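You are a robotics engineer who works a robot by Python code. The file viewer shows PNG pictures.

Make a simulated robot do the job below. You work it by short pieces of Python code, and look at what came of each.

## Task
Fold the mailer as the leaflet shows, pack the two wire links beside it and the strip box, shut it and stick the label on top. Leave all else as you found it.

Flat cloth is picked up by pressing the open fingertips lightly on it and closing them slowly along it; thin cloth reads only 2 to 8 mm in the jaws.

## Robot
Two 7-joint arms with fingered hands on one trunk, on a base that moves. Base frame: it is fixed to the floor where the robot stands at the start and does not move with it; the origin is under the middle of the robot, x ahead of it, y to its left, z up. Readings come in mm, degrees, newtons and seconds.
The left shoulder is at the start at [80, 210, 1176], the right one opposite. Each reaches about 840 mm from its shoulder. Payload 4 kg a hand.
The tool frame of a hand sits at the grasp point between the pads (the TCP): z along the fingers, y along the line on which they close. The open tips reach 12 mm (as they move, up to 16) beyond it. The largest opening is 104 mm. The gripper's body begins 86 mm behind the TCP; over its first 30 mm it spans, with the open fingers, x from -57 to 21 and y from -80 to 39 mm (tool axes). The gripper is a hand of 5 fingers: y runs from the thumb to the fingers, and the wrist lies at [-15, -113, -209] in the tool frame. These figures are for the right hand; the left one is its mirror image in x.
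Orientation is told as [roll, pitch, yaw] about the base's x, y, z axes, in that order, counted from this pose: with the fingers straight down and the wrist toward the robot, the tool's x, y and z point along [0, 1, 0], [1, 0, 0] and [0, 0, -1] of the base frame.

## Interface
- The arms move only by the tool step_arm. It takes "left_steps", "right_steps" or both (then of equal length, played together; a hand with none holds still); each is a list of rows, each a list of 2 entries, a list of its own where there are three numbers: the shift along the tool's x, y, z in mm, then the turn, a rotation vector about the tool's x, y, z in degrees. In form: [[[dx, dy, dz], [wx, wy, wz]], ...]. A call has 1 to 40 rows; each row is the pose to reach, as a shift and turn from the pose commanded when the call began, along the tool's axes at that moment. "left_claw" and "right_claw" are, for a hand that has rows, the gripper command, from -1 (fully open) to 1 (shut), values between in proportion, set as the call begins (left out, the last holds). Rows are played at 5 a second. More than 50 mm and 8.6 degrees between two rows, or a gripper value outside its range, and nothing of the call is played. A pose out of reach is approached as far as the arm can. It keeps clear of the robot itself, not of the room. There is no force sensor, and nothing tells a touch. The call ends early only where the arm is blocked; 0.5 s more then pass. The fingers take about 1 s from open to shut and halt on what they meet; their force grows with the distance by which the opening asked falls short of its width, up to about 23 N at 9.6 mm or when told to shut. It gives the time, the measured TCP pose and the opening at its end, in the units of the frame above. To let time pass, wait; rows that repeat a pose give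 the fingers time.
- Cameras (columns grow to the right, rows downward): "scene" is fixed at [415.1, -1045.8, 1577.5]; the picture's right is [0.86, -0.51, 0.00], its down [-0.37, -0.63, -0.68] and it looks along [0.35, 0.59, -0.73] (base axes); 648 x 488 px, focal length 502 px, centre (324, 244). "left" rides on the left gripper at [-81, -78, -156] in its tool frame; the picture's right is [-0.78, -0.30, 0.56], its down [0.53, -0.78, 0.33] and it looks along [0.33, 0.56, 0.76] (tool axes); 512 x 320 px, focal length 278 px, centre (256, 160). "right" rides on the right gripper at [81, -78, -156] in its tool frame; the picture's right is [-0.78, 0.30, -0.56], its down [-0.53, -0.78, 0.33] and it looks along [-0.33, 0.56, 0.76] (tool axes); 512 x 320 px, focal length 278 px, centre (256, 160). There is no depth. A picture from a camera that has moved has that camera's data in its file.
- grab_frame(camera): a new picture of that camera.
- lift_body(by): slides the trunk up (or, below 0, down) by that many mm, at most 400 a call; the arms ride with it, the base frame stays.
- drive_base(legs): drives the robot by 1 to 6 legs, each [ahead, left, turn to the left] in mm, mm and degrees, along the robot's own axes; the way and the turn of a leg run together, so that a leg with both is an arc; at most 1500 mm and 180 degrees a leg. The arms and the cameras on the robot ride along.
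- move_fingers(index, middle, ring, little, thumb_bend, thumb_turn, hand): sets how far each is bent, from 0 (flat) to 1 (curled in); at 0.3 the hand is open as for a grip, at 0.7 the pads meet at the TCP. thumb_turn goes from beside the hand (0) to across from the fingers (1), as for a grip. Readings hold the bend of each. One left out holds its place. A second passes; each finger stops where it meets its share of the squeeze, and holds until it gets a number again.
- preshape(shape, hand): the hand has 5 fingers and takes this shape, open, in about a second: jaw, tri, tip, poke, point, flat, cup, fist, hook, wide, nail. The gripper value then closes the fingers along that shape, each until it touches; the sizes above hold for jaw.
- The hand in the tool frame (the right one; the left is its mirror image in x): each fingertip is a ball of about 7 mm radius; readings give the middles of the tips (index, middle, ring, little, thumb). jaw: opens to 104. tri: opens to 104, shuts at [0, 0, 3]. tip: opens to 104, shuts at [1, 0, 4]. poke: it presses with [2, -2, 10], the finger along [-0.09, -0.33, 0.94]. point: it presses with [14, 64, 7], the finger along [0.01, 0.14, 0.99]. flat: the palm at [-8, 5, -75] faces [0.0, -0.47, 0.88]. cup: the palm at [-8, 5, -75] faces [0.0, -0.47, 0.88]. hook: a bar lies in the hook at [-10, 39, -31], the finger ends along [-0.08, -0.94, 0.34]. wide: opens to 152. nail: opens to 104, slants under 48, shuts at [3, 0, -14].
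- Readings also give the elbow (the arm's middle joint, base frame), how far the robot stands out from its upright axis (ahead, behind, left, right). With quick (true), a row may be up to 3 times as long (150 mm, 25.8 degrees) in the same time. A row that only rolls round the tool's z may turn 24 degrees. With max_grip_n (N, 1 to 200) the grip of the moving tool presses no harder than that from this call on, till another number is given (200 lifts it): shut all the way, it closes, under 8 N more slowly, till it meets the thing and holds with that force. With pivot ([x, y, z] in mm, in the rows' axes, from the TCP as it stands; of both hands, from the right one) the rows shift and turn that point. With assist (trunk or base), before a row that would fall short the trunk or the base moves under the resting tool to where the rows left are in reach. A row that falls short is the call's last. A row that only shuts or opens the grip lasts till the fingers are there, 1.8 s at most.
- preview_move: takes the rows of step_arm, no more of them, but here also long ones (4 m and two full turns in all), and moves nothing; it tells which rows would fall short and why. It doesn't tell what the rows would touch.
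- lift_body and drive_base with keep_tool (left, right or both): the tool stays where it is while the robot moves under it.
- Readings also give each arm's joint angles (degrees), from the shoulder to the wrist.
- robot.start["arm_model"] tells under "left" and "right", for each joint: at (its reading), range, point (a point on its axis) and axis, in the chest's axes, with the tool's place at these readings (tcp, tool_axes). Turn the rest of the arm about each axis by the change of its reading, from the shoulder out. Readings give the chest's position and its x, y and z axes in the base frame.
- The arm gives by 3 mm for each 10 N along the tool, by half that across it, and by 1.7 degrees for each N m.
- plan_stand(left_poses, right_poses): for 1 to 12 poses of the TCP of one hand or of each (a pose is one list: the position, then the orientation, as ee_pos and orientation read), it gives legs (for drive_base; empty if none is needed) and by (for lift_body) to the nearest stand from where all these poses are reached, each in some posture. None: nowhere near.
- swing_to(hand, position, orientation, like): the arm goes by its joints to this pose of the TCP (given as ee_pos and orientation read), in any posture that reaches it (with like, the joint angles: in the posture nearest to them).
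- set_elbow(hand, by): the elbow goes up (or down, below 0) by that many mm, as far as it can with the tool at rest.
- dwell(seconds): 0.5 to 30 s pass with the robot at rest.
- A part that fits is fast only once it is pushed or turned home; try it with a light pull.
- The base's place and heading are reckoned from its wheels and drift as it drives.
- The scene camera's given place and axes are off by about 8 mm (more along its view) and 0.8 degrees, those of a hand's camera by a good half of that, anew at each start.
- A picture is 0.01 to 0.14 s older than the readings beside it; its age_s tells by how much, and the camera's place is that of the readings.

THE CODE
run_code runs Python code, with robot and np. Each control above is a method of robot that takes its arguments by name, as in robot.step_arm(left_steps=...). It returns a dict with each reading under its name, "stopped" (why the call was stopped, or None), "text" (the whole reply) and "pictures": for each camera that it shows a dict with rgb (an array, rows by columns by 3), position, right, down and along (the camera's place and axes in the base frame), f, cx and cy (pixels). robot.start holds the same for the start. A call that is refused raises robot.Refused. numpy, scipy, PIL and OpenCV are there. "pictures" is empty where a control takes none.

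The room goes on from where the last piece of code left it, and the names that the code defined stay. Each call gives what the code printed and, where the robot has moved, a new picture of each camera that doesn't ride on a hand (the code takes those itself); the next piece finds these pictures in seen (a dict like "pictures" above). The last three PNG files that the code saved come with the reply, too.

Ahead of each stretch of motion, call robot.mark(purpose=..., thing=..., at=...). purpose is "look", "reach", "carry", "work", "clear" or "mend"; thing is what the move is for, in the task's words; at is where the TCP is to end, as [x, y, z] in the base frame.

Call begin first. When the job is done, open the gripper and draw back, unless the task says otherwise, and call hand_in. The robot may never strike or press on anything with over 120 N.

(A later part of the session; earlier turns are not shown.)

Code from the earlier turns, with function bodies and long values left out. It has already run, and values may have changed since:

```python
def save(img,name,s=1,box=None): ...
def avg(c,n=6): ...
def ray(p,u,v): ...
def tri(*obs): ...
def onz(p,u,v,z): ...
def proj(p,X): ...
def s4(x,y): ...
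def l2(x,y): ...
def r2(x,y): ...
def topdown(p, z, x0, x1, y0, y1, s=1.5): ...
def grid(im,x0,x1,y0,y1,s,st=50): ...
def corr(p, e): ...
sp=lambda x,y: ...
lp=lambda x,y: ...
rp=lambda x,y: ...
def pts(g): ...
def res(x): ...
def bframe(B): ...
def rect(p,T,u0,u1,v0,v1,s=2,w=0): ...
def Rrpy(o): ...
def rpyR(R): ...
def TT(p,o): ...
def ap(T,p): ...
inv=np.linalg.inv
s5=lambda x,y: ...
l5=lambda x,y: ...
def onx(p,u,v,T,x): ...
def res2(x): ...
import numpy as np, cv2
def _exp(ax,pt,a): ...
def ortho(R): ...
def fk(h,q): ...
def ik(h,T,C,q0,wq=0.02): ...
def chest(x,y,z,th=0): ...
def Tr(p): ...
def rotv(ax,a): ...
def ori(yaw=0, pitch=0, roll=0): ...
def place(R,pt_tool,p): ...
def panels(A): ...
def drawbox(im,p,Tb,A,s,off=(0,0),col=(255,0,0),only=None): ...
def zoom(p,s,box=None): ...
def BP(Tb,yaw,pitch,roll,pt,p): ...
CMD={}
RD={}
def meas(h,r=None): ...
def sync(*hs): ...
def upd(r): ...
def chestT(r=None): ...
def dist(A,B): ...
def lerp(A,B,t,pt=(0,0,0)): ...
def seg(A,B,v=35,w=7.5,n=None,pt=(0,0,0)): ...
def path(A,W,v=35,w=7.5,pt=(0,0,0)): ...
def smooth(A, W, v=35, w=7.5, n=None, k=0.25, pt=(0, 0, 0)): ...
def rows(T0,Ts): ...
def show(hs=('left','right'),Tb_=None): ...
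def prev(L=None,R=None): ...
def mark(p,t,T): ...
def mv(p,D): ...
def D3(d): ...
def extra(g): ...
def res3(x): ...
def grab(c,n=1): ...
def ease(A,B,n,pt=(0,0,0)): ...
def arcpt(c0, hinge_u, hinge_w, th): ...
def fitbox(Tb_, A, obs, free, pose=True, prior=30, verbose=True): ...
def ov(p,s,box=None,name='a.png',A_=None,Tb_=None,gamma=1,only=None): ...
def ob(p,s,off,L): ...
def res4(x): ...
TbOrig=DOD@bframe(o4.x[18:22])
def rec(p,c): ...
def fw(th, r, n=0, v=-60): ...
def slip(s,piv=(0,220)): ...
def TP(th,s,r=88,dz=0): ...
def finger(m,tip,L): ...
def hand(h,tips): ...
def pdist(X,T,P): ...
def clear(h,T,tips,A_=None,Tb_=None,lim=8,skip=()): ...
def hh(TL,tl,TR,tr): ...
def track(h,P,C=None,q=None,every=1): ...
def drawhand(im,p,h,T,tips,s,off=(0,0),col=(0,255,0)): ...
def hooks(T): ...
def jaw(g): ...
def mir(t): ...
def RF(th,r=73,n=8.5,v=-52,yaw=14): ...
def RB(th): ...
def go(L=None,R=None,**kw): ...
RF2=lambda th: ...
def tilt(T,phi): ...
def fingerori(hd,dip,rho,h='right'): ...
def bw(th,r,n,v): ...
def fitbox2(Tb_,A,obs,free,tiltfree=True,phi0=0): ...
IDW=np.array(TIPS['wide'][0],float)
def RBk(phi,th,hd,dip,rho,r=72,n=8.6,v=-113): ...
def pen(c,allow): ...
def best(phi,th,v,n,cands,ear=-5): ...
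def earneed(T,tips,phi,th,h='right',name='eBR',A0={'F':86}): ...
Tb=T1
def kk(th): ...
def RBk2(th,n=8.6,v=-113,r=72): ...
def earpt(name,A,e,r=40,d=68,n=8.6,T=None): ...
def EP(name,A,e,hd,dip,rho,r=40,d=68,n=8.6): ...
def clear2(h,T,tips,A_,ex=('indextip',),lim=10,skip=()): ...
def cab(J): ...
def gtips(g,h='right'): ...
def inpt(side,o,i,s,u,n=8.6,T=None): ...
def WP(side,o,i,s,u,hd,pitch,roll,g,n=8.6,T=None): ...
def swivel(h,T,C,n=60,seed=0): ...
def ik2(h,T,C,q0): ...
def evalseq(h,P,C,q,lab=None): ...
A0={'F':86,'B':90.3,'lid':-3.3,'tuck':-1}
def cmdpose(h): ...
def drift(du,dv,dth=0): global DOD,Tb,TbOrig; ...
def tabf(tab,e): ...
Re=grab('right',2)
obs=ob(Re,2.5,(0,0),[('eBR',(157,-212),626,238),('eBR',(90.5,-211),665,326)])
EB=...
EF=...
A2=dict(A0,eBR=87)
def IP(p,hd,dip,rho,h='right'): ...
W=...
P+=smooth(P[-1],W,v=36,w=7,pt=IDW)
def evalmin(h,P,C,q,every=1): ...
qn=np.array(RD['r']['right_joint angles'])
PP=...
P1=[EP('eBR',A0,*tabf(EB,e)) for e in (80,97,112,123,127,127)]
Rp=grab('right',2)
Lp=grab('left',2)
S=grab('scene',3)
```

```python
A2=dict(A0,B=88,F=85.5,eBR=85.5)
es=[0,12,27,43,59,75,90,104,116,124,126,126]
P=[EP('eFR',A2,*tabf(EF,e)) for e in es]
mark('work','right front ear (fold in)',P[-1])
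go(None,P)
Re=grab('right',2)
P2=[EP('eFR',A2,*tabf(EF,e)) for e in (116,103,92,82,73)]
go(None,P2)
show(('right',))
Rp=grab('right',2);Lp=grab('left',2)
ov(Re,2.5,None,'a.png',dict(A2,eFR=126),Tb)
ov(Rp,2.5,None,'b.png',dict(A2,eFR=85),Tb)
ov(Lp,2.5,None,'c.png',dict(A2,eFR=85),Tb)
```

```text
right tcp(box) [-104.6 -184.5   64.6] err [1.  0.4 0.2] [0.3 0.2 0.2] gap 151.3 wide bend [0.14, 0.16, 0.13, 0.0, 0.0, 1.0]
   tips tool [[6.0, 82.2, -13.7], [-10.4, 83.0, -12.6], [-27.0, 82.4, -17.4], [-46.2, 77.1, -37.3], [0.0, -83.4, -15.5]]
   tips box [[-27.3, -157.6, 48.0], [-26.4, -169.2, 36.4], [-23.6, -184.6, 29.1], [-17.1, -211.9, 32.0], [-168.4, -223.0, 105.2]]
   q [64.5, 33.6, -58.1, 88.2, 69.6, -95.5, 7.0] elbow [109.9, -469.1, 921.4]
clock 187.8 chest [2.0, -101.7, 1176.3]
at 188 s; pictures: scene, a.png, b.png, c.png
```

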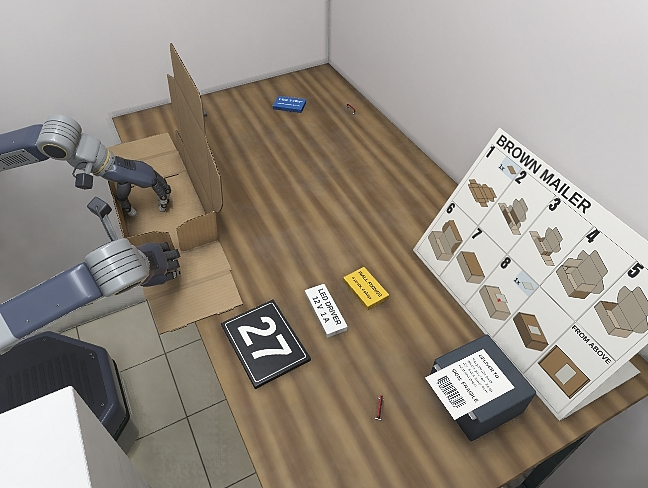

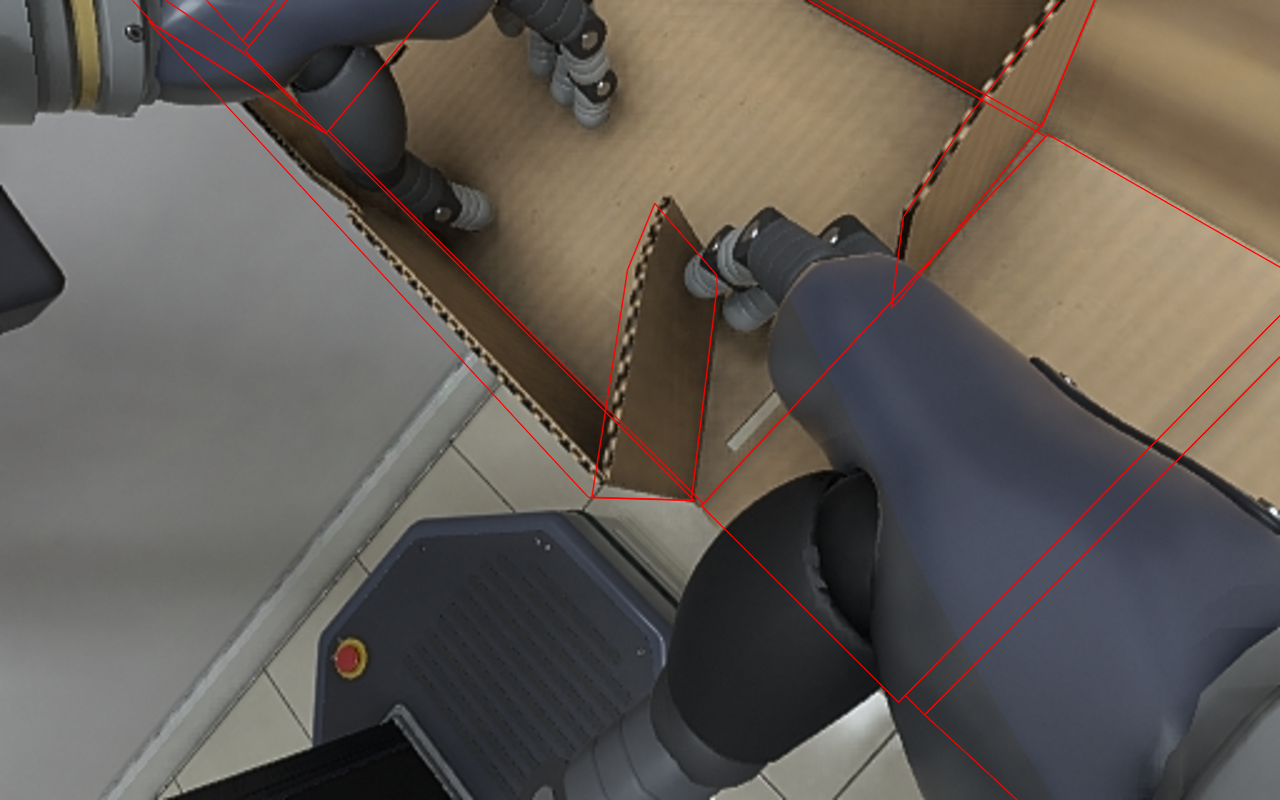

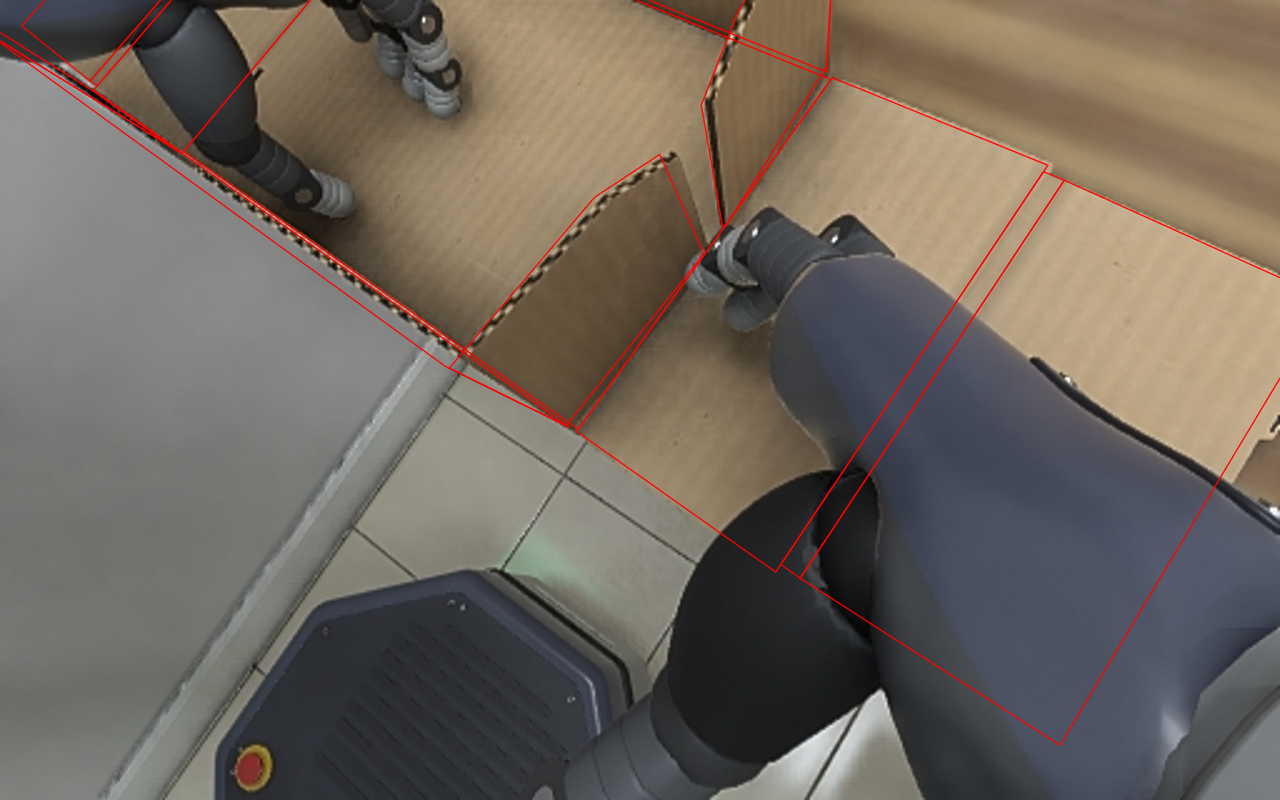

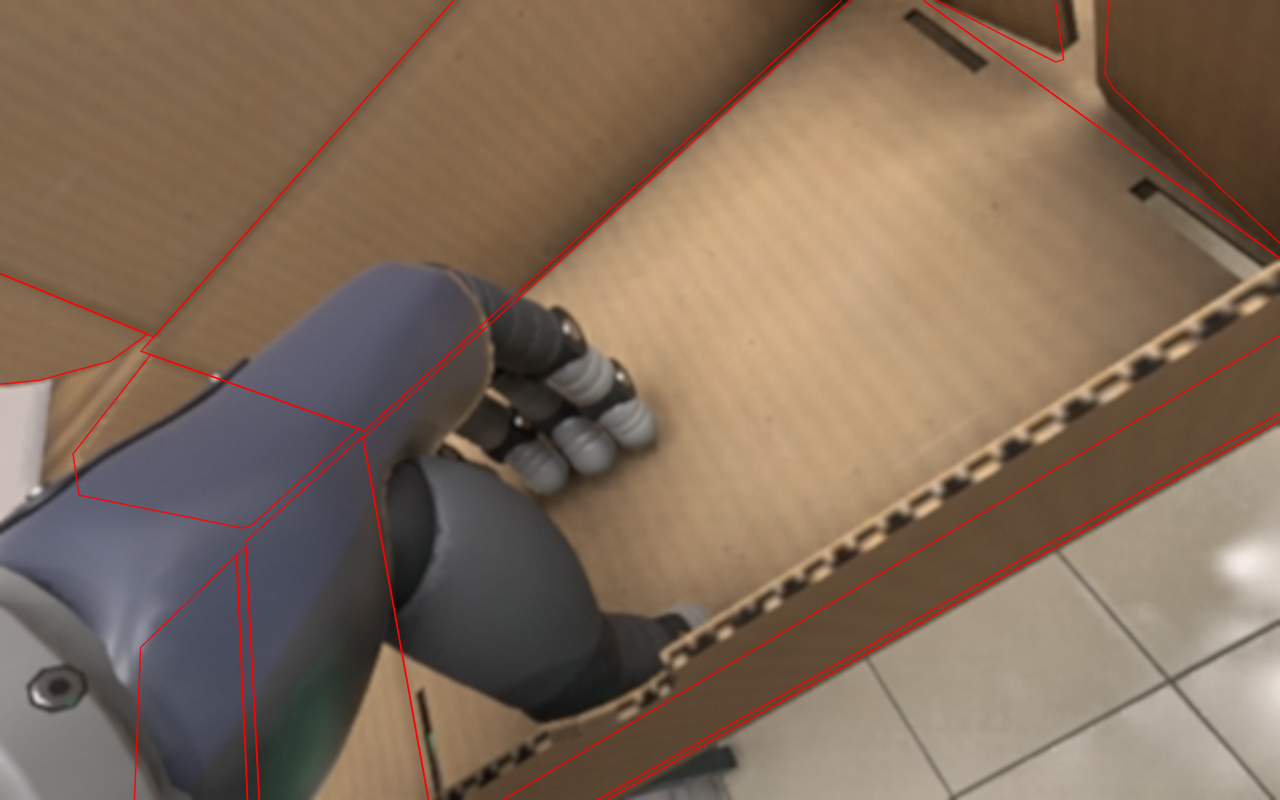

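```python
A3=dict(A0,B=88,F=88.5,eBR=85.5,eFR=85.5)
def FP(p,hd,pitch,roll,g,side='R'):
    h='left' if side=='L' else 'right';sg=-1 if side=='L' else 1
    return place(Tb[:3,:3]@ori(sg*hd,pitch,sg*roll),gtips(g,h)[0],ap(Tb,[p[0],sg*p[1],p[2]]))
def wingplan(side):
    h='left' if side=='L' else 'right';pt=gtips(152,h)[0]
    Wa=[FP([-62,-215,46],42,14,25,152,side),FP([-112,-262,24],26,24,8,152,side),FP([-116,-280,-14],17,31,0,152,side),FP([-96,-282,-22],15,33,0,152,side)]
    Pa=smooth(CMD[h],Wa,v=36,w=7.5,pt=pt)
    Pb=[FP([-78,-282,-22],15,33,0,152,side),FP([-63,-282,-20],15,33,0,152,side)]
    T1=[(1,3,54,-62,15,33,0,152,15),(5,12,55,-61,16,33,0,152,12),(12,20,56,-60,19,32,0,152,10),(21,25,57,-57,23,31,0,152,9),(31,28,58,-53,28,30,0,152,8.6),(41,30,58,-48,33,30,0,152,8.6)]
    T2=[(50,31,58,-44,39,32,0,134,8.6),(58,32,58,-40,45,34,0,113,8.6),(66,32,58,-36,52,35,0,92,8.6),(74,32,58,-33,59,35,0,72,8.6),(82,33,58,-30,66,34,0,68,8.6),(89,35,58,-27,73,33,0,68,8.6),(90,52,58,-24,80,31,0,68,8.6),(90,70,58,-22,86,29,0,68,8.6),(90,86,58,-20,90,26,0,68,8.6),(90,99,58,-20,90,22,0,68,8.6),(90,106,58,-20,90,21,0,68,8.6)]
    return Pa,Pb,T1,T2
Pa,Pb,T1,T2=wingplan('R')
for T in Pa+Pb: print(ap(inv(Tb)@T,IDW).round(0),clear2('right',T,'wide',A3,ex=(),lim=15))
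for w in T1+T2:
    T=WP('R',*w);Aw=dict(A3,oR=w[0],iR=w[1])
    if w[0]>80: Aw.update(eBR=90,eFR=90)
    print(w[:2],ap(inv(Tb)@T,gtips(w[7]))[[0,4]].round(0).tolist(),clear2('right',T,gtips(w[7]),Aw,lim=8),hh(meas('left'),RD['r']['left_fingertips'],T,gtips(w[7]))[0],clear2('left',meas('left'),RD['r']['left_fingertips'],Aw,lim=25,skip=('base','table','F')))
PP=Pa+Pb+[WP('R',*w) for w in T1+T2]
evalmin('right',PP,chestT(),np.array(RD['r']['right_joint angles']),2)
prev(None,PP)
```

```text
[ -34. -168.   47.] {}
[ -40. -177.   47.] {}
[ -45. -186.   46.] {}
[ -52. -197.   46.] {}
[ -59. -208.   44.] {}
[ -70. -221.   41.] {}
[ -83. -235.   36.] {}
[ -96. -247.   30.] {'iR': ('ringtip', 14.3)}
[-106. -258.   22.] {'iR': ('ringtip', 10.2)}
[-113. -268.   10.] {'iR': ('ringtip', 11.5)}
[-114. -276.   -7.] {}
[ -96. -282.  -23.] {}
[ -78. -282.  -23.] {'iR': ('middle', 7.1)}
[ -63. -282.  -21.] {'iR': ('middle', -1.2)}
(1, 3) [[-62.0, -283.0, -8.0], [-195.0, -325.0, -97.0]] {'iR': ('middle', -6.1)} 261 {}
(5, 12) [[-61.0, -284.0, 15.0], [-194.0, -328.0, -74.0]] {'iR': ('middle', -3.9)} 251 {}
(12, 20) [[-60.0, -279.0, 44.0], [-192.0, -330.0, -43.0]] {'iR': ('index', -1.0)} 233 {}
(21, 25) [[-57.0, -267.0, 72.0], [-186.0, -329.0, -12.0]] {'iR': ('index', 1.0)} 211 {}
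(31, 28) [[-53.0, -251.0, 97.0], [-177.0, -324.0, 16.0]] {'iR': ('index', 4.2)} 188 {}
(41, 30) [[-48.0, -231.0, 117.0], [-166.0, -314.0, 36.0]] {'iR': ('index', 7.9)} 165 {}
(50, 31) [[-44.0, -210.0, 132.0], [-138.0, -294.0, 54.0]] {} 144 {}
(58, 32) [[-40.0, -190.0, 141.0], [-111.0, -269.0, 71.0]] {} 126 {}
(66, 32) [[-36.0, -170.0, 148.0], [-85.0, -243.0, 87.0]] {} 111 {}
(74, 32) [[-33.0, -150.0, 152.0], [-65.0, -214.0, 102.0]] {'iR': ('middletip', 7.9)} 95 {}
(82, 33) [[-30.0, -127.0, 152.0], [-53.0, -193.0, 106.0]] {'iR': ('middletip', 5.9)} 82 {}
(89, 35) [[-27.0, -107.0, 149.0], [-42.0, -176.0, 105.0]] {'iR': ('middletip', 3.8)} 73 {'iR': ('cam', 22.5)}
(90, 52) [[-24.0, -89.0, 139.0], [-30.0, -161.0, 96.0]] {'iR': ('middletip', 1.6)} 70 {}
(90, 70) [[-22.0, -77.0, 123.0], [-21.0, -150.0, 84.0]] {'oR': ('thumbtip', 7.9), 'iR': ('middletip', 0.3)} 67 {}
(90, 86) [[-20.0, -71.0, 108.0], [-14.0, -145.0, 72.0]] {'eFR': ('thumbtip', 6.1), 'oR': ('thumbtip', 3.1), 'iR': ('middletip', 0.0)} 59 {}
(90, 99) [[-20.0, -69.0, 94.0], [-14.0, -146.0, 63.0]] {'eFR': ('thumbtip', 6.4), 'oR': ('thumbtip', 3.4), 'iR': ('middletip', 0.1)} 58 {}
(90, 106) [[-20.0, -69.0, 86.0], [-14.0, -147.0, 57.0]] {'eFR': ('thumbtip', 7.2), 'oR': ('thumbtip', 4.2), 'iR': ('middletip', 0.1)} 58 {}
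   0 e 0 [ 69.  31. -59.  89.  69. -95.  -3.] elb [  97. -458.  914.] wr [ 380. -501. 1007.] room 76
   2 e 0 [ 77.  27. -59.  88.  70. -93. -25.] elb [  74. -441.  904.] wr [ 350. -529.  983.] room 53
   4 e 0 [ 84.  23. -58.  86.  72. -93. -46.] elb [  56. -421.  895.] wr [ 318. -557.  957.] room 21
   6 e 0 [ 94.   9. -49.  90.  64. -96. -67.] elb [  50. -345.  878.] wr [ 251. -562.  929.] room 3
   8 e 0 [ 93.  -7. -29.  96.  57. -96. -84.] elb [  65. -259.  881.] wr [ 179. -536.  900.] room 29
   10 e 0 [  93.  -17.  -17.   93.   61.  -87. -101.] elb [  73. -209.  895.] wr [ 134. -500.  847.] room 65
   12 e 0 [  92.  -17.  -22.   86.   67.  -76. -105.] elb [  70. -211.  894.] wr [ 158. -487.  815.] room 78
   14 e 0 [  91.  -16.  -25.   88.   67.  -73. -101.] elb [  67. -216.  892.] wr [ 174. -490.  829.] room 75
   16 e 0 [ 89. -13. -26.  98.  63. -79. -90.] elb [  63. -228.  889.] wr [ 183. -504.  886.] room 61
   18 e 0 [ 86.  -6. -31. 105.  62. -85. -78.] elb [  57. -266.  880.] wr [ 211. -515.  949.] room 50
   20 e 0 [ 80.   3. -36. 105.  69. -87. -70.] elb [  57. -318.  876.] wr [ 252. -518.  986.] room 54
   22 e 0 [ 70.  15. -40.  99.  79. -85. -66.] elb [  75. -380.  883.] wr [ 313. -516. 1007.] room 70
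   24 e 0 [ 59.  27. -43.  90.  86. -84. -67.] elb [ 115. -429.  902.] wr [ 381. -498. 1023.] room 89
   26 e 0 [ 48.  37. -44.  78.  92. -87. -73.] elb [ 165. -454.  928.] wr [ 450. -474. 1022.] room 94
   28 e 0 [ 39.  44. -46.  66.  93. -89. -80.] elb [ 205. -458.  950.] wr [ 499. -451. 1011.] room 91
   30 e 0 [ 39.  44. -48.  67.  89. -88. -79.] elb [ 206. -458.  951.] wr [ 500. -437. 1010.] room 91
right every row is in reach
right fingertips at the last pose, as now bent (base frame): [[505.0, -183.0, 899.0], [521.0, -185.0, 898.0], [538.0, -188.0, 901.0], [555.0, -202.0, 918.0], [495.0, -339.0, 840.0]]
at 188 s; pictures: scene
```

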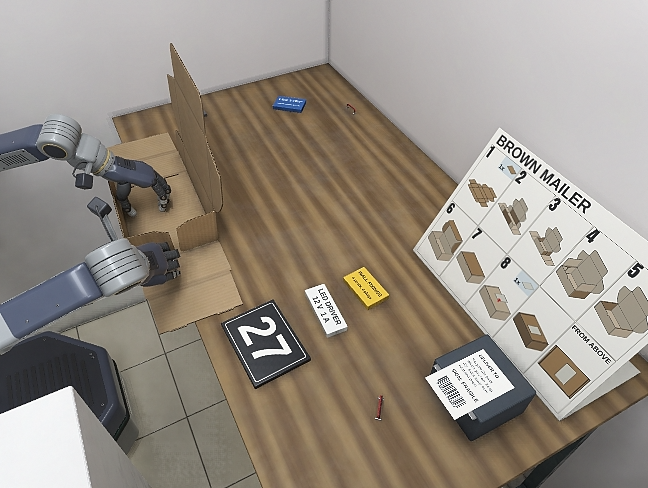

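```python
def wingappr(side):
    h='left' if side=='L' else 'right';pt=gtips(152,h)[0]
    Wa=[FP([-52,-182,52],28,8,24,152,side),FP([-110,-222,38],14,19,10,152,side),FP([-120,-268,-10],13,30,0,152,side),FP([-96,-282,-22],15,33,0,152,side)]
    return smooth(CMD[h],Wa,v=38,w=7.8,pt=pt)
Pa=wingappr('R')
for T in Pa: print(ap(inv(Tb)@T,IDW).round(0),clear2('right',T,'wide',A3,ex=(),lim=15))
PP=Pa+Pb+[WP('R',*w) for w in T1+T2]
evalmin('right',PP[:18],chestT(),np.array(RD['r']['right_joint angles']),1)
prev(None,PP)
```

```text
[ -34. -163.   48.] {}
[ -38. -168.   49.] {}
[ -44. -173.   50.] {}
[ -51. -179.   50.] {}
[ -61. -188.   49.] {}
[ -76. -198.   46.] {}
[ -93. -211.   41.] {}
[-107. -226.   31.] {}
[-115. -245.   14.] {}
[-116. -266.   -8.] {}
[ -96. -282.  -23.] {}
   0 e 0 [ 70.  30. -60.  92.  66. -94.  -1.] elb [  93. -453.  911.] wr [ 374. -488. 1012.] room 86
   1 e 0 [ 75.  25. -61.  95.  64. -92.  -9.] elb [  76. -434.  901.] wr [ 352. -490. 1005.] room 88
   2 e 0 [ 81.  20. -62.  98.  61. -91. -18.] elb [  60. -410.  891.] wr [ 330. -492.  996.] room 86
   3 e 0 [ 88.  13. -62. 101.  57. -91. -29.] elb [  50. -373.  882.] wr [ 305. -493.  985.] room 80
   4 e 0 [ 93.   2. -56. 104.  51. -94. -43.] elb [  52. -311.  876.] wr [ 273. -490.  973.] room 77
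   5 e 0 [ 93. -10. -45. 108.  45. -95. -57.] elb [  61. -249.  883.] wr [ 235. -481.  961.] room 84
   6 e 0 [ 92. -19. -34. 112.  43. -93. -69.] elb [  68. -199.  899.] wr [ 197. -467.  947.] room 98
   7 e 0 [ 92. -25. -25. 112.  47. -89. -81.] elb [  74. -169.  913.] wr [ 164. -456.  925.] room 109
   8 e 0 [ 93. -27. -19. 107.  53. -85. -93.] elb [  77. -161.  918.] wr [ 139. -454.  889.] room 111
   9 e 0 [  93.  -25.  -15.   97.   61.  -82. -104.] elb [  77. -172.  912.] wr [ 126. -462.  846.] room 103
   10 e 0 [  92.  -18.  -18.   87.   66.  -79. -107.] elb [  73. -204.  897.] wr [ 140. -485.  815.] room 80
   11 e 0 [  92.  -17.  -22.   86.   67.  -76. -105.] elb [  70. -211.  894.] wr [ 158. -487.  815.] room 78
   12 e 0 [  91.  -15.  -25.   86.   67.  -73. -103.] elb [  67. -217.  892.] wr [ 173. -488.  817.] room 77
   13 e 0 [  91.  -16.  -25.   88.   67.  -73. -101.] elb [  67. -216.  892.] wr [ 174. -490.  829.] room 75
   14 e 0 [ 90. -15. -25.  92.  66. -75. -97.] elb [  66. -218.  892.] wr [ 176. -495.  852.] room 70
   15 e 0 [ 89. -13. -26.  98.  63. -79. -90.] elb [  63. -228.  889.] wr [ 183. -504.  886.] room 61
   16 e 0 [ 88. -10. -28. 102.  62. -82. -84.] elb [  60. -243.  885.] wr [ 194. -510.  919.] room 55
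   17 e 0 [ 85.  -6. -31. 105.  62. -85. -78.] elb [  57. -266.  880.] wr [ 211. -515.  949.] room 50
right every row is in reach
right fingertips at the last pose, as now bent (base frame): [[505.0, -183.0, 899.0], [521.0, -185.0, 898.0], [538.0, -188.0, 901.0], [555.0, -202.0, 918.0], [495.0, -339.0, 840.0]]
at 188 s; pictures: scene
```

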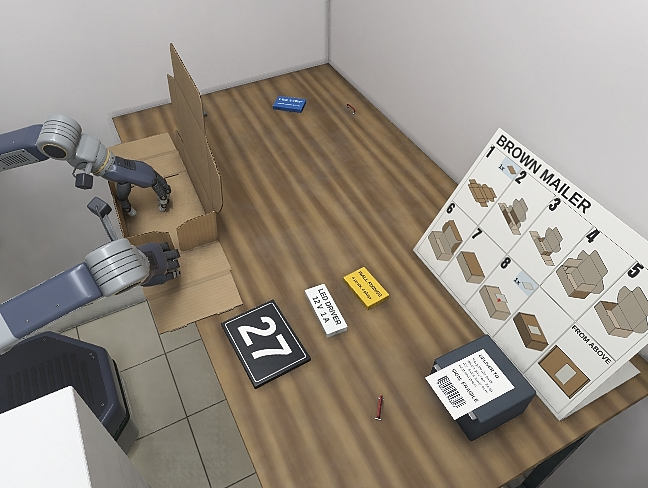

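```python
mark('reach','right side wall',Pb[-1])
r=go(None,Pa+Pb)
if not r['stopped']:
    P=[WP('R',*w) for w in T1]
    mark('work','right side wall (raise)',WP('R',*T2[5]))
    go(None,P)
show()
Rp=grab('right',2);Lp=grab('left',2);S=grab('scene',3)
Aw=dict(A3,oR=41,iR=30)
ov(S,5,(60,120,280,350),'a.png',Aw,Tb)
ov(Rp,2.5,None,'b.png',Aw,Tb)
ov(Lp,2.5,None,'c.png',Aw,Tb)
```

```text
left tcp(box) [-34.8  16.3  15.4] err [ 2.7 -1.7  6.9] [-0.1 -1.6 -0.2] gap 47.7 jaw bend [0.52, 0.51, 0.51, 0.52, 0.52, 1.0]
   tips tool [[-5.9, 30.4, 4.6], [11.0, 30.7, 4.1], [26.9, 31.9, 0.0], [42.3, 32.6, -11.9], [0.5, -32.6, 2.9]]
   tips box [[-5.0, 8.2, 10.2], [-3.4, 25.0, 10.7], [-1.0, 40.8, 14.7], [1.1, 56.0, 26.6], [-67.3, 19.1, 13.2]]
   q [-16.8, 20.3, -17.6, 90.1, -10.3, -77.5, 27.7] elbow [173.8, 79.3, 887.0]
right tcp(box) [ -99.3 -271.7   65.2] err [-0.3 -0.8  0.8] [0.1 0.4 0.3] gap 151.6 wide bend [0.15, 0.16, 0.13, 0.0, 0.0, 1.0]
   tips tool [[5.6, 81.1, -14.1], [-11.8, 83.4, -13.0], [-27.0, 82.4, -17.4], [-46.2, 77.1, -37.3], [0.0, -83.4, -15.5]]
   tips box [[-49.2, -232.4, 117.7], [-37.5, -245.6, 117.8], [-31.7, -260.0, 121.0], [-33.3, -284.0, 135.6], [-166.4, -315.5, 37.3]]
   q [78.0, -2.1, -28.9, 106.1, 63.9, -86.9, -72.8] elbow [57.1, -287.4, 876.9]
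clock 193.1 chest [0.7, -103.3, 1176.8]
at 193 s; pictures: scene, a.png, b.png, c.png
```

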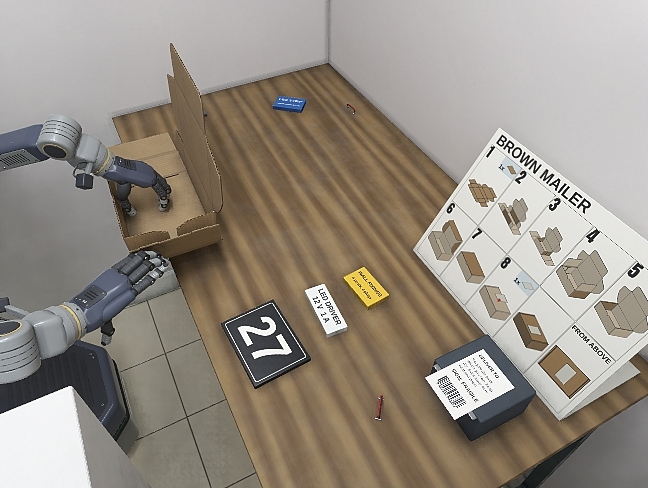

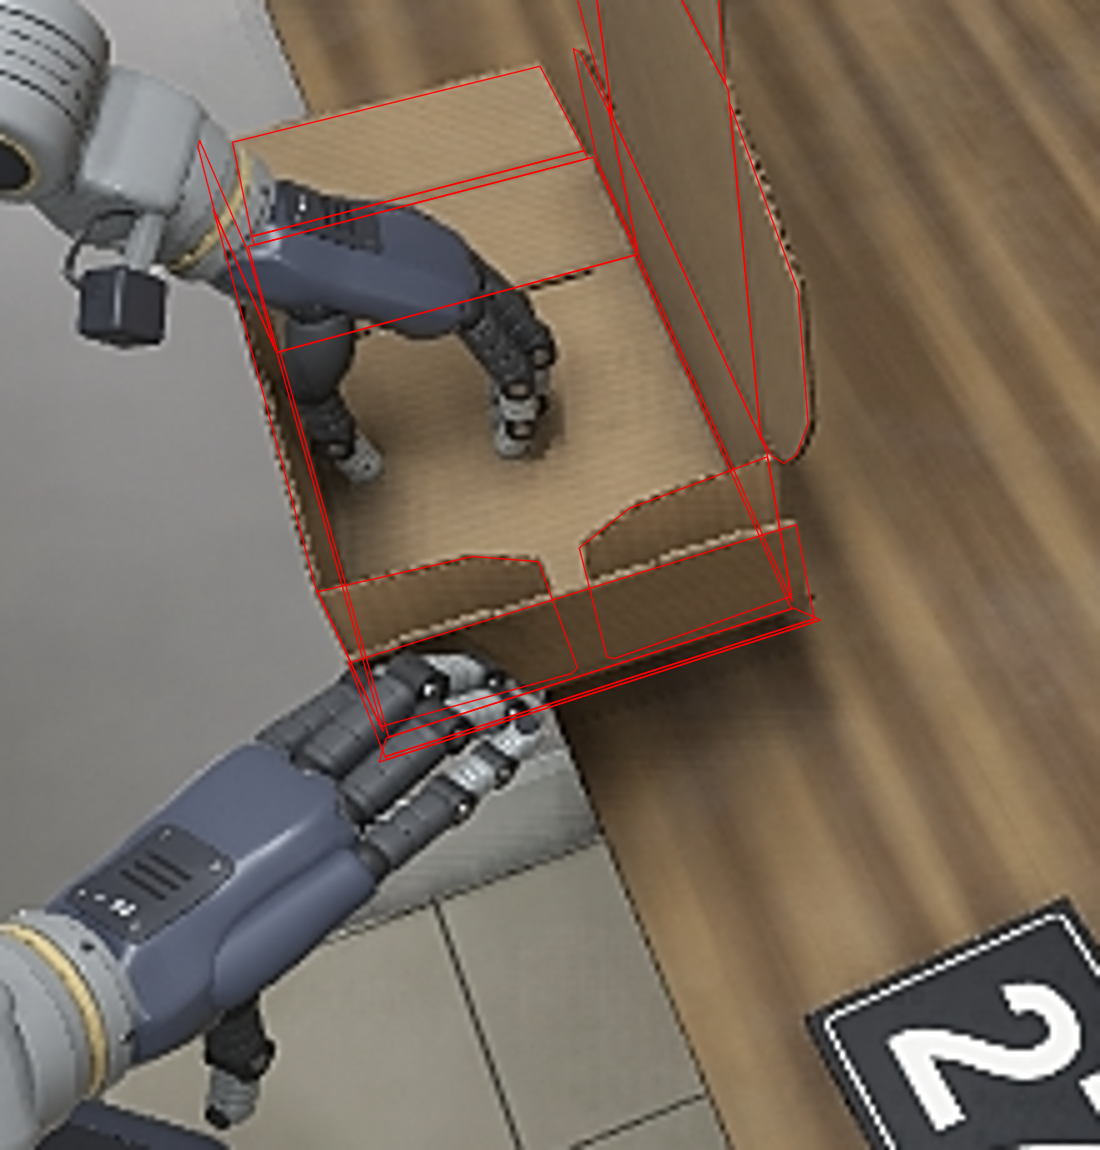

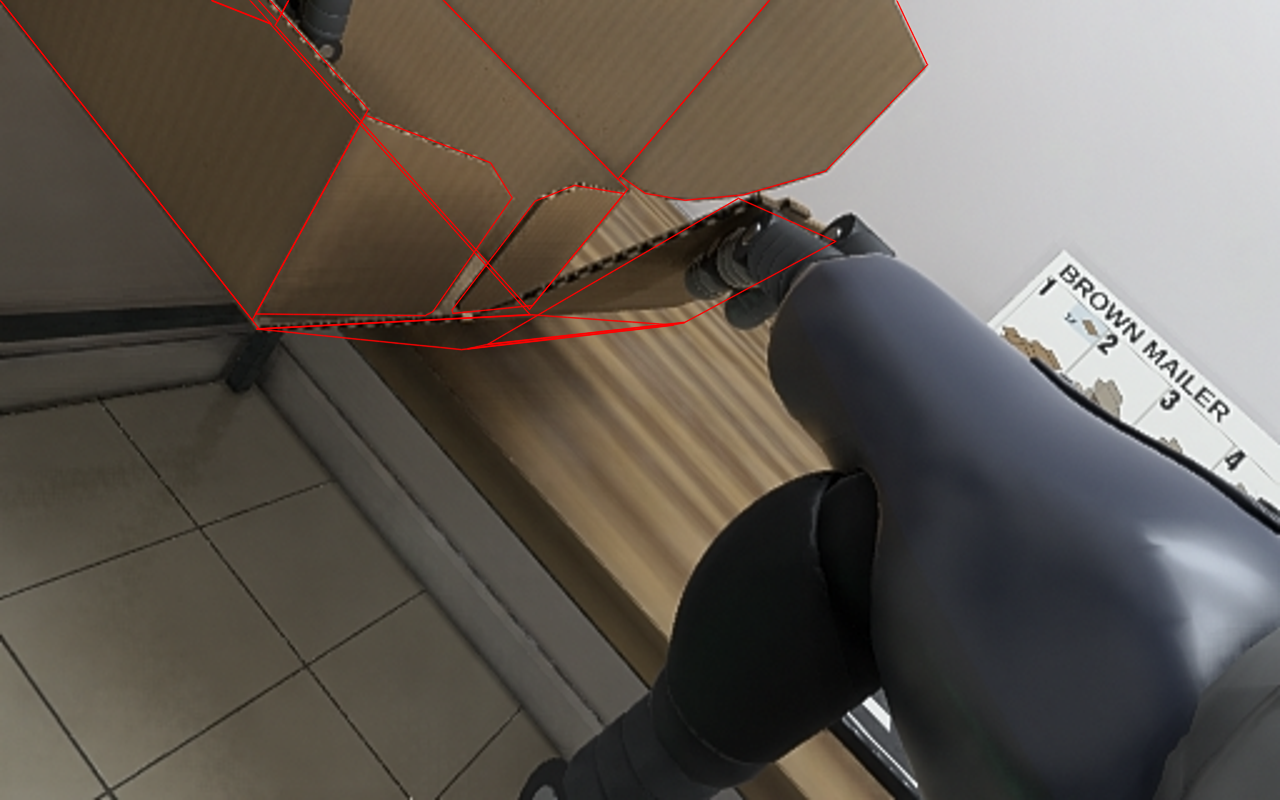

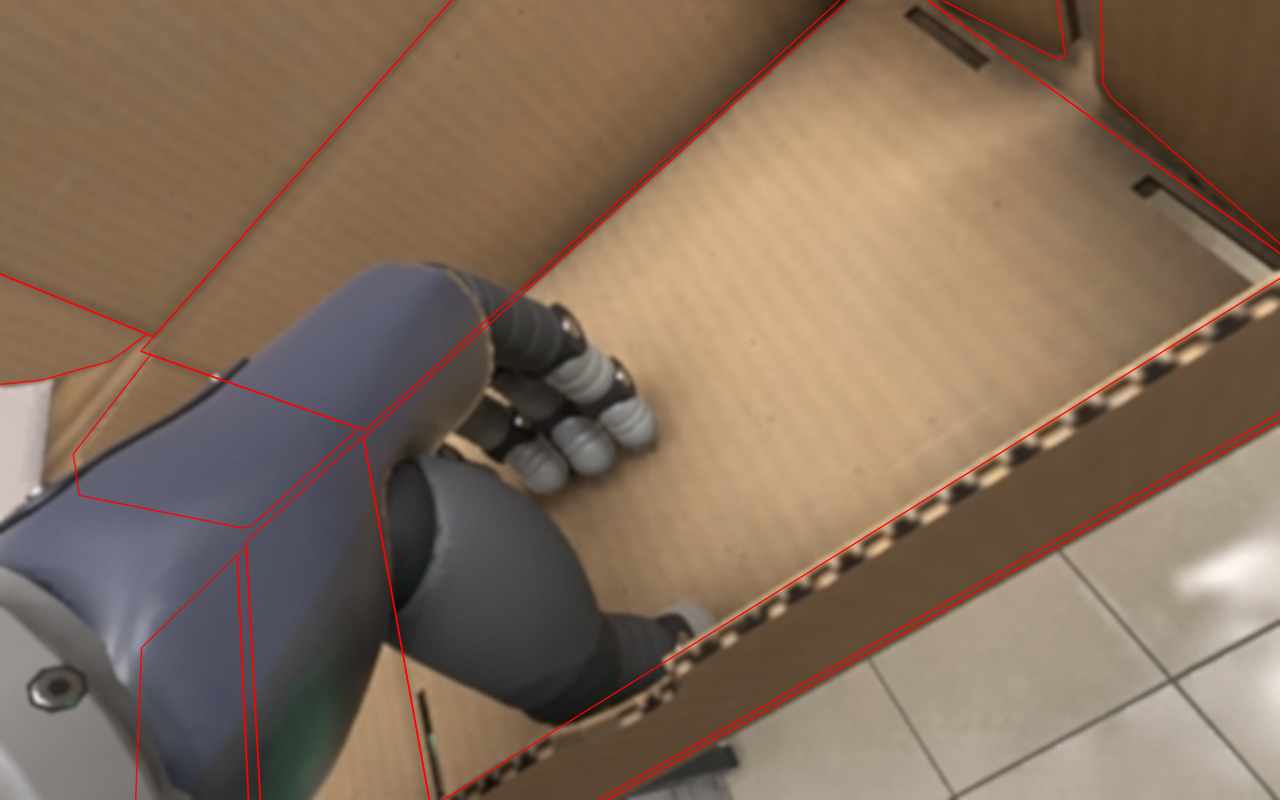

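```python
T2=[(55,19,58,-44,39,32,0,136,8.6),(63,20,58,-40,45,34,0,116,8.6),(71,20,58,-36,52,36,0,96,8.6),(79,20,58,-33,59,37,0,76,8.6),(86,22,58,-30,66,36,0,68,8.6),(90,28,58,-27,73,35,0,68,8.6),(90,43,58,-24,80,33,0,68,8.6),(90,59,58,-22,86,31,0,68,8.6),(90,75,58,-20,90,28,0,68,8.6),(90,89,58,-20,90,25,0,68,8.6),(90,100,58,-20,90,22,0,68,8.6),(90,106,58,-20,90,21,0,68,8.6)]
A4=dict(A3,eBR=90,eFR=90)
for w in T2[4:]: print(w[:2],clear2('right',WP('R',*w),gtips(w[7]),dict(A4,oR=w[0],iR=w[1]),lim=8))
mark('work','right inner side wall (roll over)',WP('R',*T2[-1]))
go(None,[WP('R',*w) for w in T2],rc=1-2*68/152)
show()
Rp=grab('right',2);Lp=grab('left',2);S=grab('scene',3)
Aw=dict(A4,oR=90,iR=106)
ov(S,5,(60,120,280,350),'a.png',Aw,Tb)
ov(Rp,2.5,None,'b.png',Aw,Tb)
ov(Lp,2.5,None,'c.png',Aw,Tb)
```

```text
(86, 22) {'iR': ('middletip', 6.2)}
(90, 28) {'iR': ('middletip', 4.0)}
(90, 43) {'iR': ('middletip', 1.8)}
(90, 59) {'iR': ('middletip', 0.4)}
(90, 75) {'oR': ('thumbtip', 5.8), 'iR': ('middletip', -0.1)}
(90, 89) {'eFR': ('thumbtip', 6.0), 'oR': ('thumbtip', 3.0), 'iR': ('middletip', 0.0)}
(90, 100) {'eFR': ('thumbtip', 6.4), 'oR': ('thumbtip', 3.4), 'iR': ('middletip', 0.1)}
(90, 106) {'eFR': ('thumbtip', 7.2), 'oR': ('thumbtip', 4.2), 'iR': ('middletip', 0.1)}
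left tcp(box) [-33.3  18.   15.4] err [4.2 0.  6.9] [-0.3 -1.5 -0.2] gap 47.0 jaw bend [0.52, 0.54, 0.51, 0.52, 0.52, 1.0]
   tips tool [[-5.6, 30.2, 3.1], [11.5, 29.4, 3.1], [26.9, 31.9, 0.0], [42.3, 32.6, -11.9], [0.5, -32.6, 2.9]]
   tips box [[-3.7, 10.2, 11.6], [-3.3, 27.3, 11.6], [0.4, 42.5, 14.6], [2.5, 57.8, 26.4], [-65.9, 20.9, 13.2]]
   q [-16.8, 20.5, -17.6, 90.2, -10.1, -77.9, 27.7] elbow [174.5, 78.3, 884.8]
right tcp(box) [ -13.1 -107.5   75.2] err [ 0.9  0.5 -0. ] [0.1 0.1 0. ] gap 74.8 wide bend [0.44, 0.42, 0.44, 0.44, 0.38, 0.99]
   tips tool [[6.3, 40.8, 3.9], [-10.9, 43.4, 3.5], [-27.8, 42.1, -0.1], [-42.0, 44.1, -13.1], [-0.5, -49.7, 3.3]]
   tips box [[-19.5, -68.0, 86.3], [-2.3, -65.8, 87.5], [14.7, -68.2, 90.4], [28.9, -71.0, 103.2], [-12.6, -152.7, 54.2]]
   q [39.4, 43.7, -49.0, 67.9, 89.0, -87.5, -78.4] elbow [206.9, -458.8, 947.5]
clock 196.1 chest [3.5, -103.1, 1174.8]
at 196 s; pictures: scene, a.png, b.png, c.png
```

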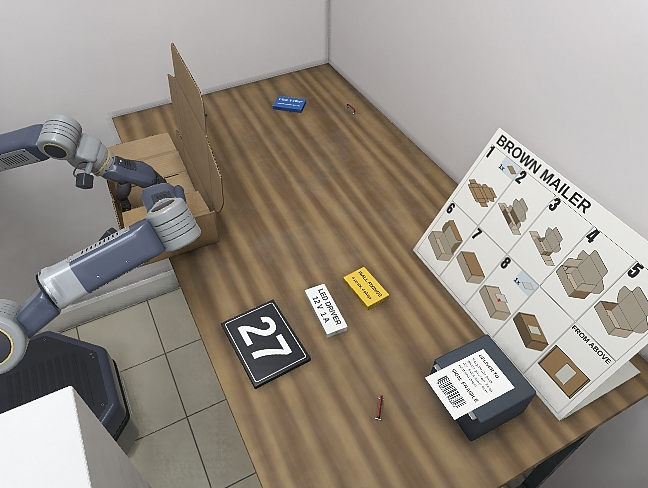

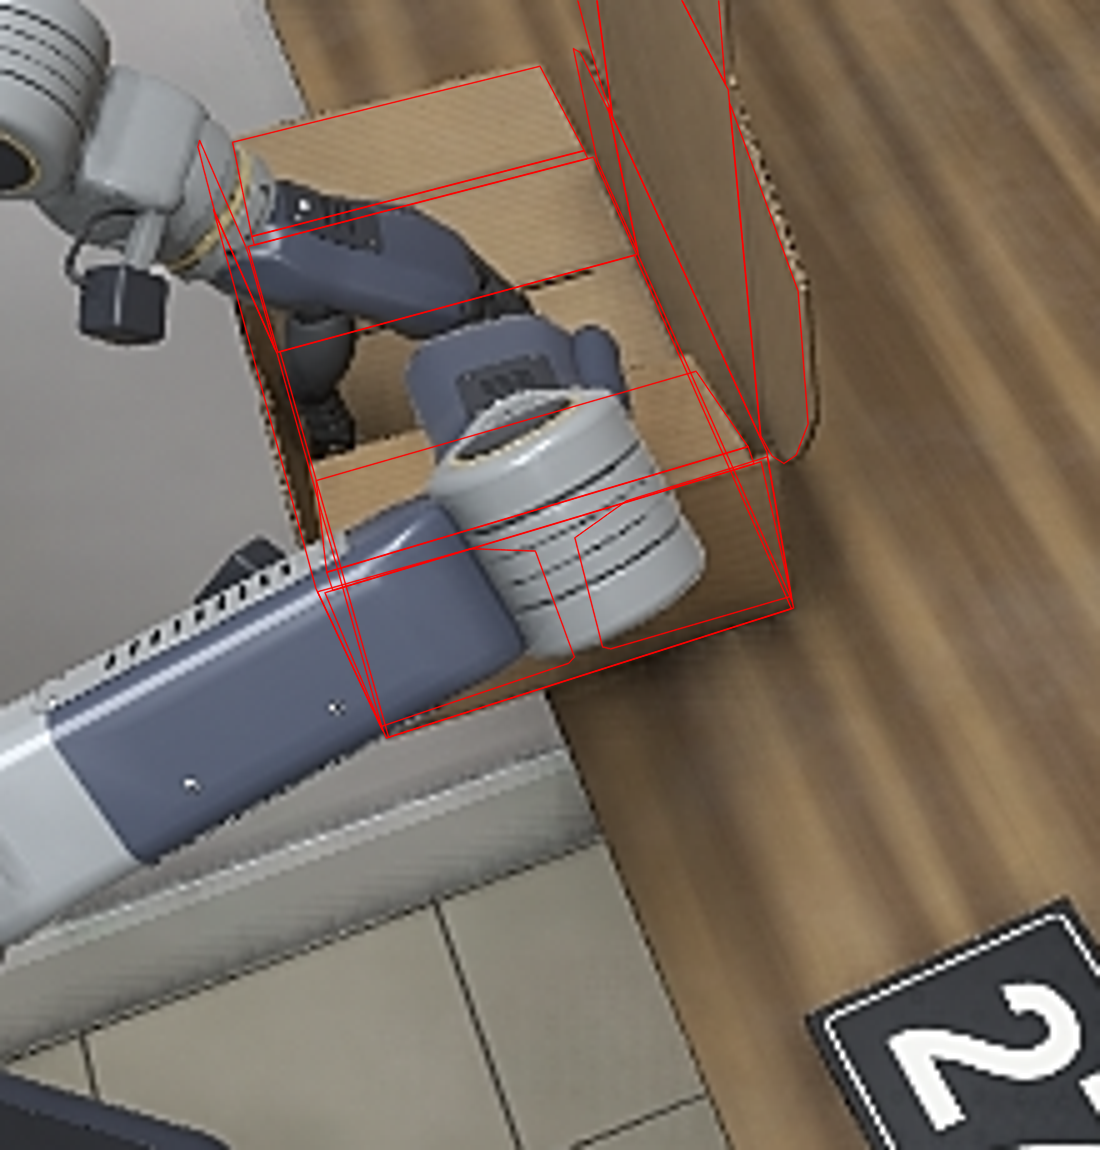

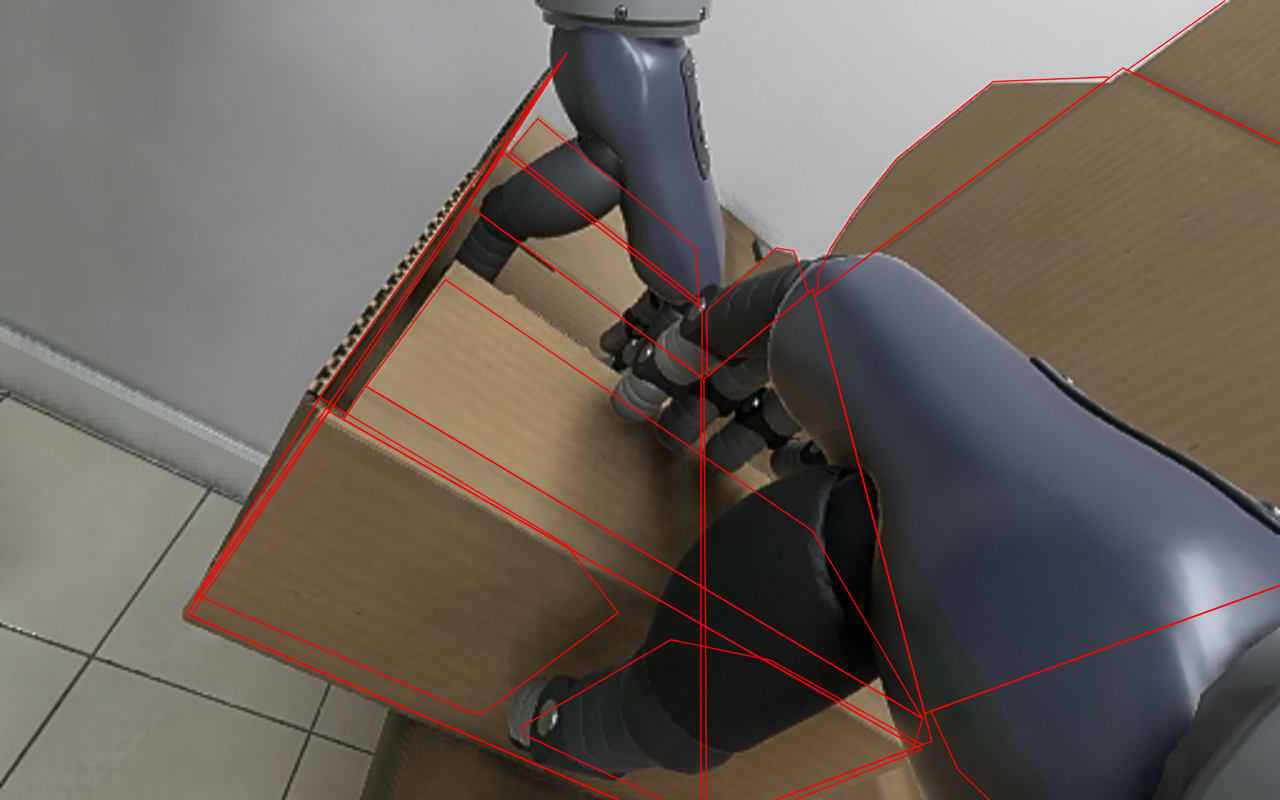

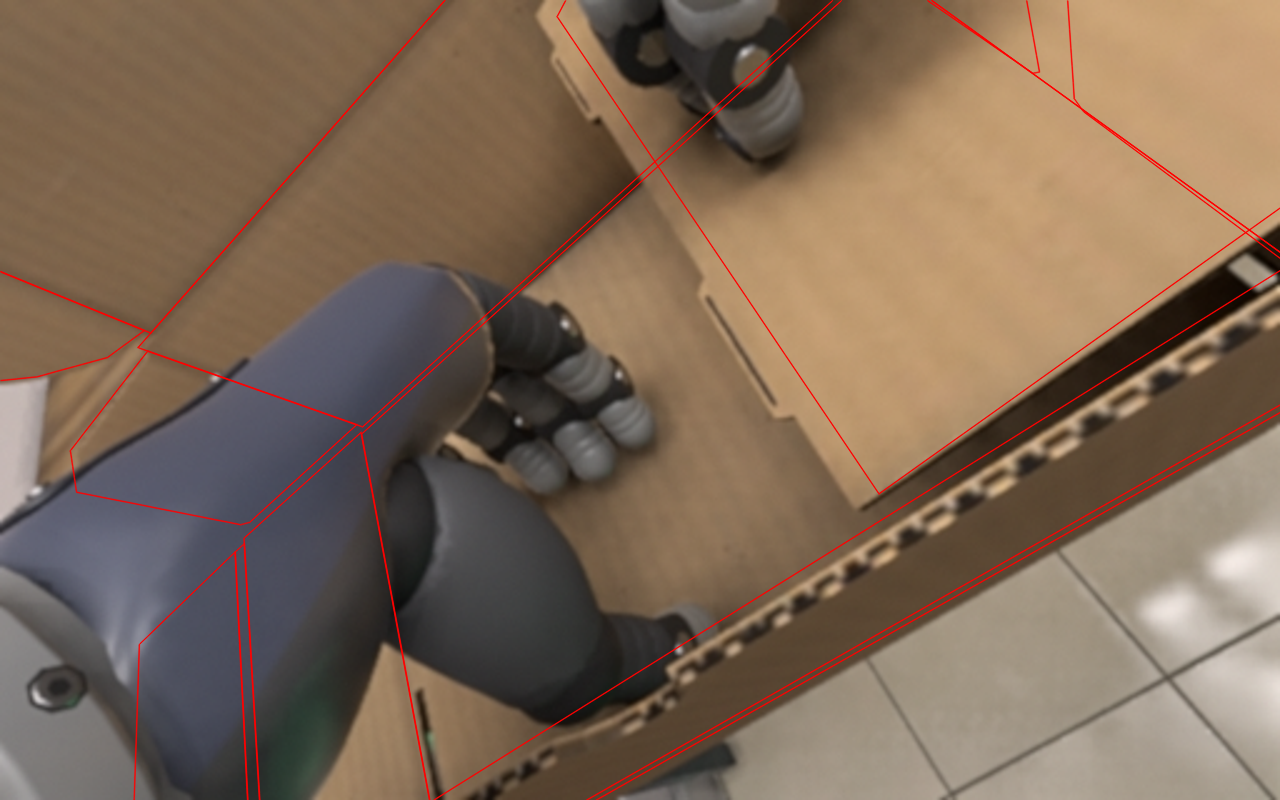

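```python
Rp=grab('right',5)
ov(Rp,9,(90,110,220,220),'a.png',gamma=0.8)
ov(Rp,9,(310,250,400,320),'b.png',gamma=0.8)
def panels2(A):
    out=panels(A)
    for s,n in[(1,'L'),(-1,'R')]:
        if 'r'+n in A:
            Oo=out['o'+n][0];Rm=Oo@_exp([s,0,0],[0,s*221,0],A['r'+n]);out['r'+n]=(Rm,out['r'+n][1]);out['i'+n]=(Rm@_exp([s,0,0],[0,s*228.5,0],A['i'+n]-A['r'+n]),out['i'+n][1])
    return out
if 'panels_old' not in globals(): panels_old=panels
def panels(A):
    out=panels_old(A)
    for s,n in[(1,'L'),(-1,'R')]:
        if 'r'+n in A:
            Oo=out['o'+n][0];Rm=Oo@_exp([s,0,0],[0,s*221,0],A['r'+n]);out['r'+n]=(Rm,out['r'+n][1]);out['i'+n]=(Rm@_exp([s,0,0],[0,s*228.5,0],A['i'+n]-A['r'+n]),out['i'+n][1])
    return out
obs=[o_[:5]+(-1.4,) for o_ in ob(Lp,2.5,(0,0),[('iR',(-81,-313),862,510),('iR',(81,-313),538,10)])+ob(Rp,2.5,(0,0),[('iR',(-81,-313),457,262)])]
_,Af=fitbox(Tb,dict(A4,oR=90,iR=103,rR=80),obs,['iR','rR'],pose=False,prior=60)
ov(Rp,9,(90,80,220,190),'c.png',Af,Tb,only=['oR','rR','iR','F'])
```

```text
shift [0. 0. 0.] {'iR': 102.3, 'rR': 67.9} res [-3.1 -5.3  0.3  0.2 -0.5  1. ]
at 196 s; pictures: a.png, b.png, c.png
```

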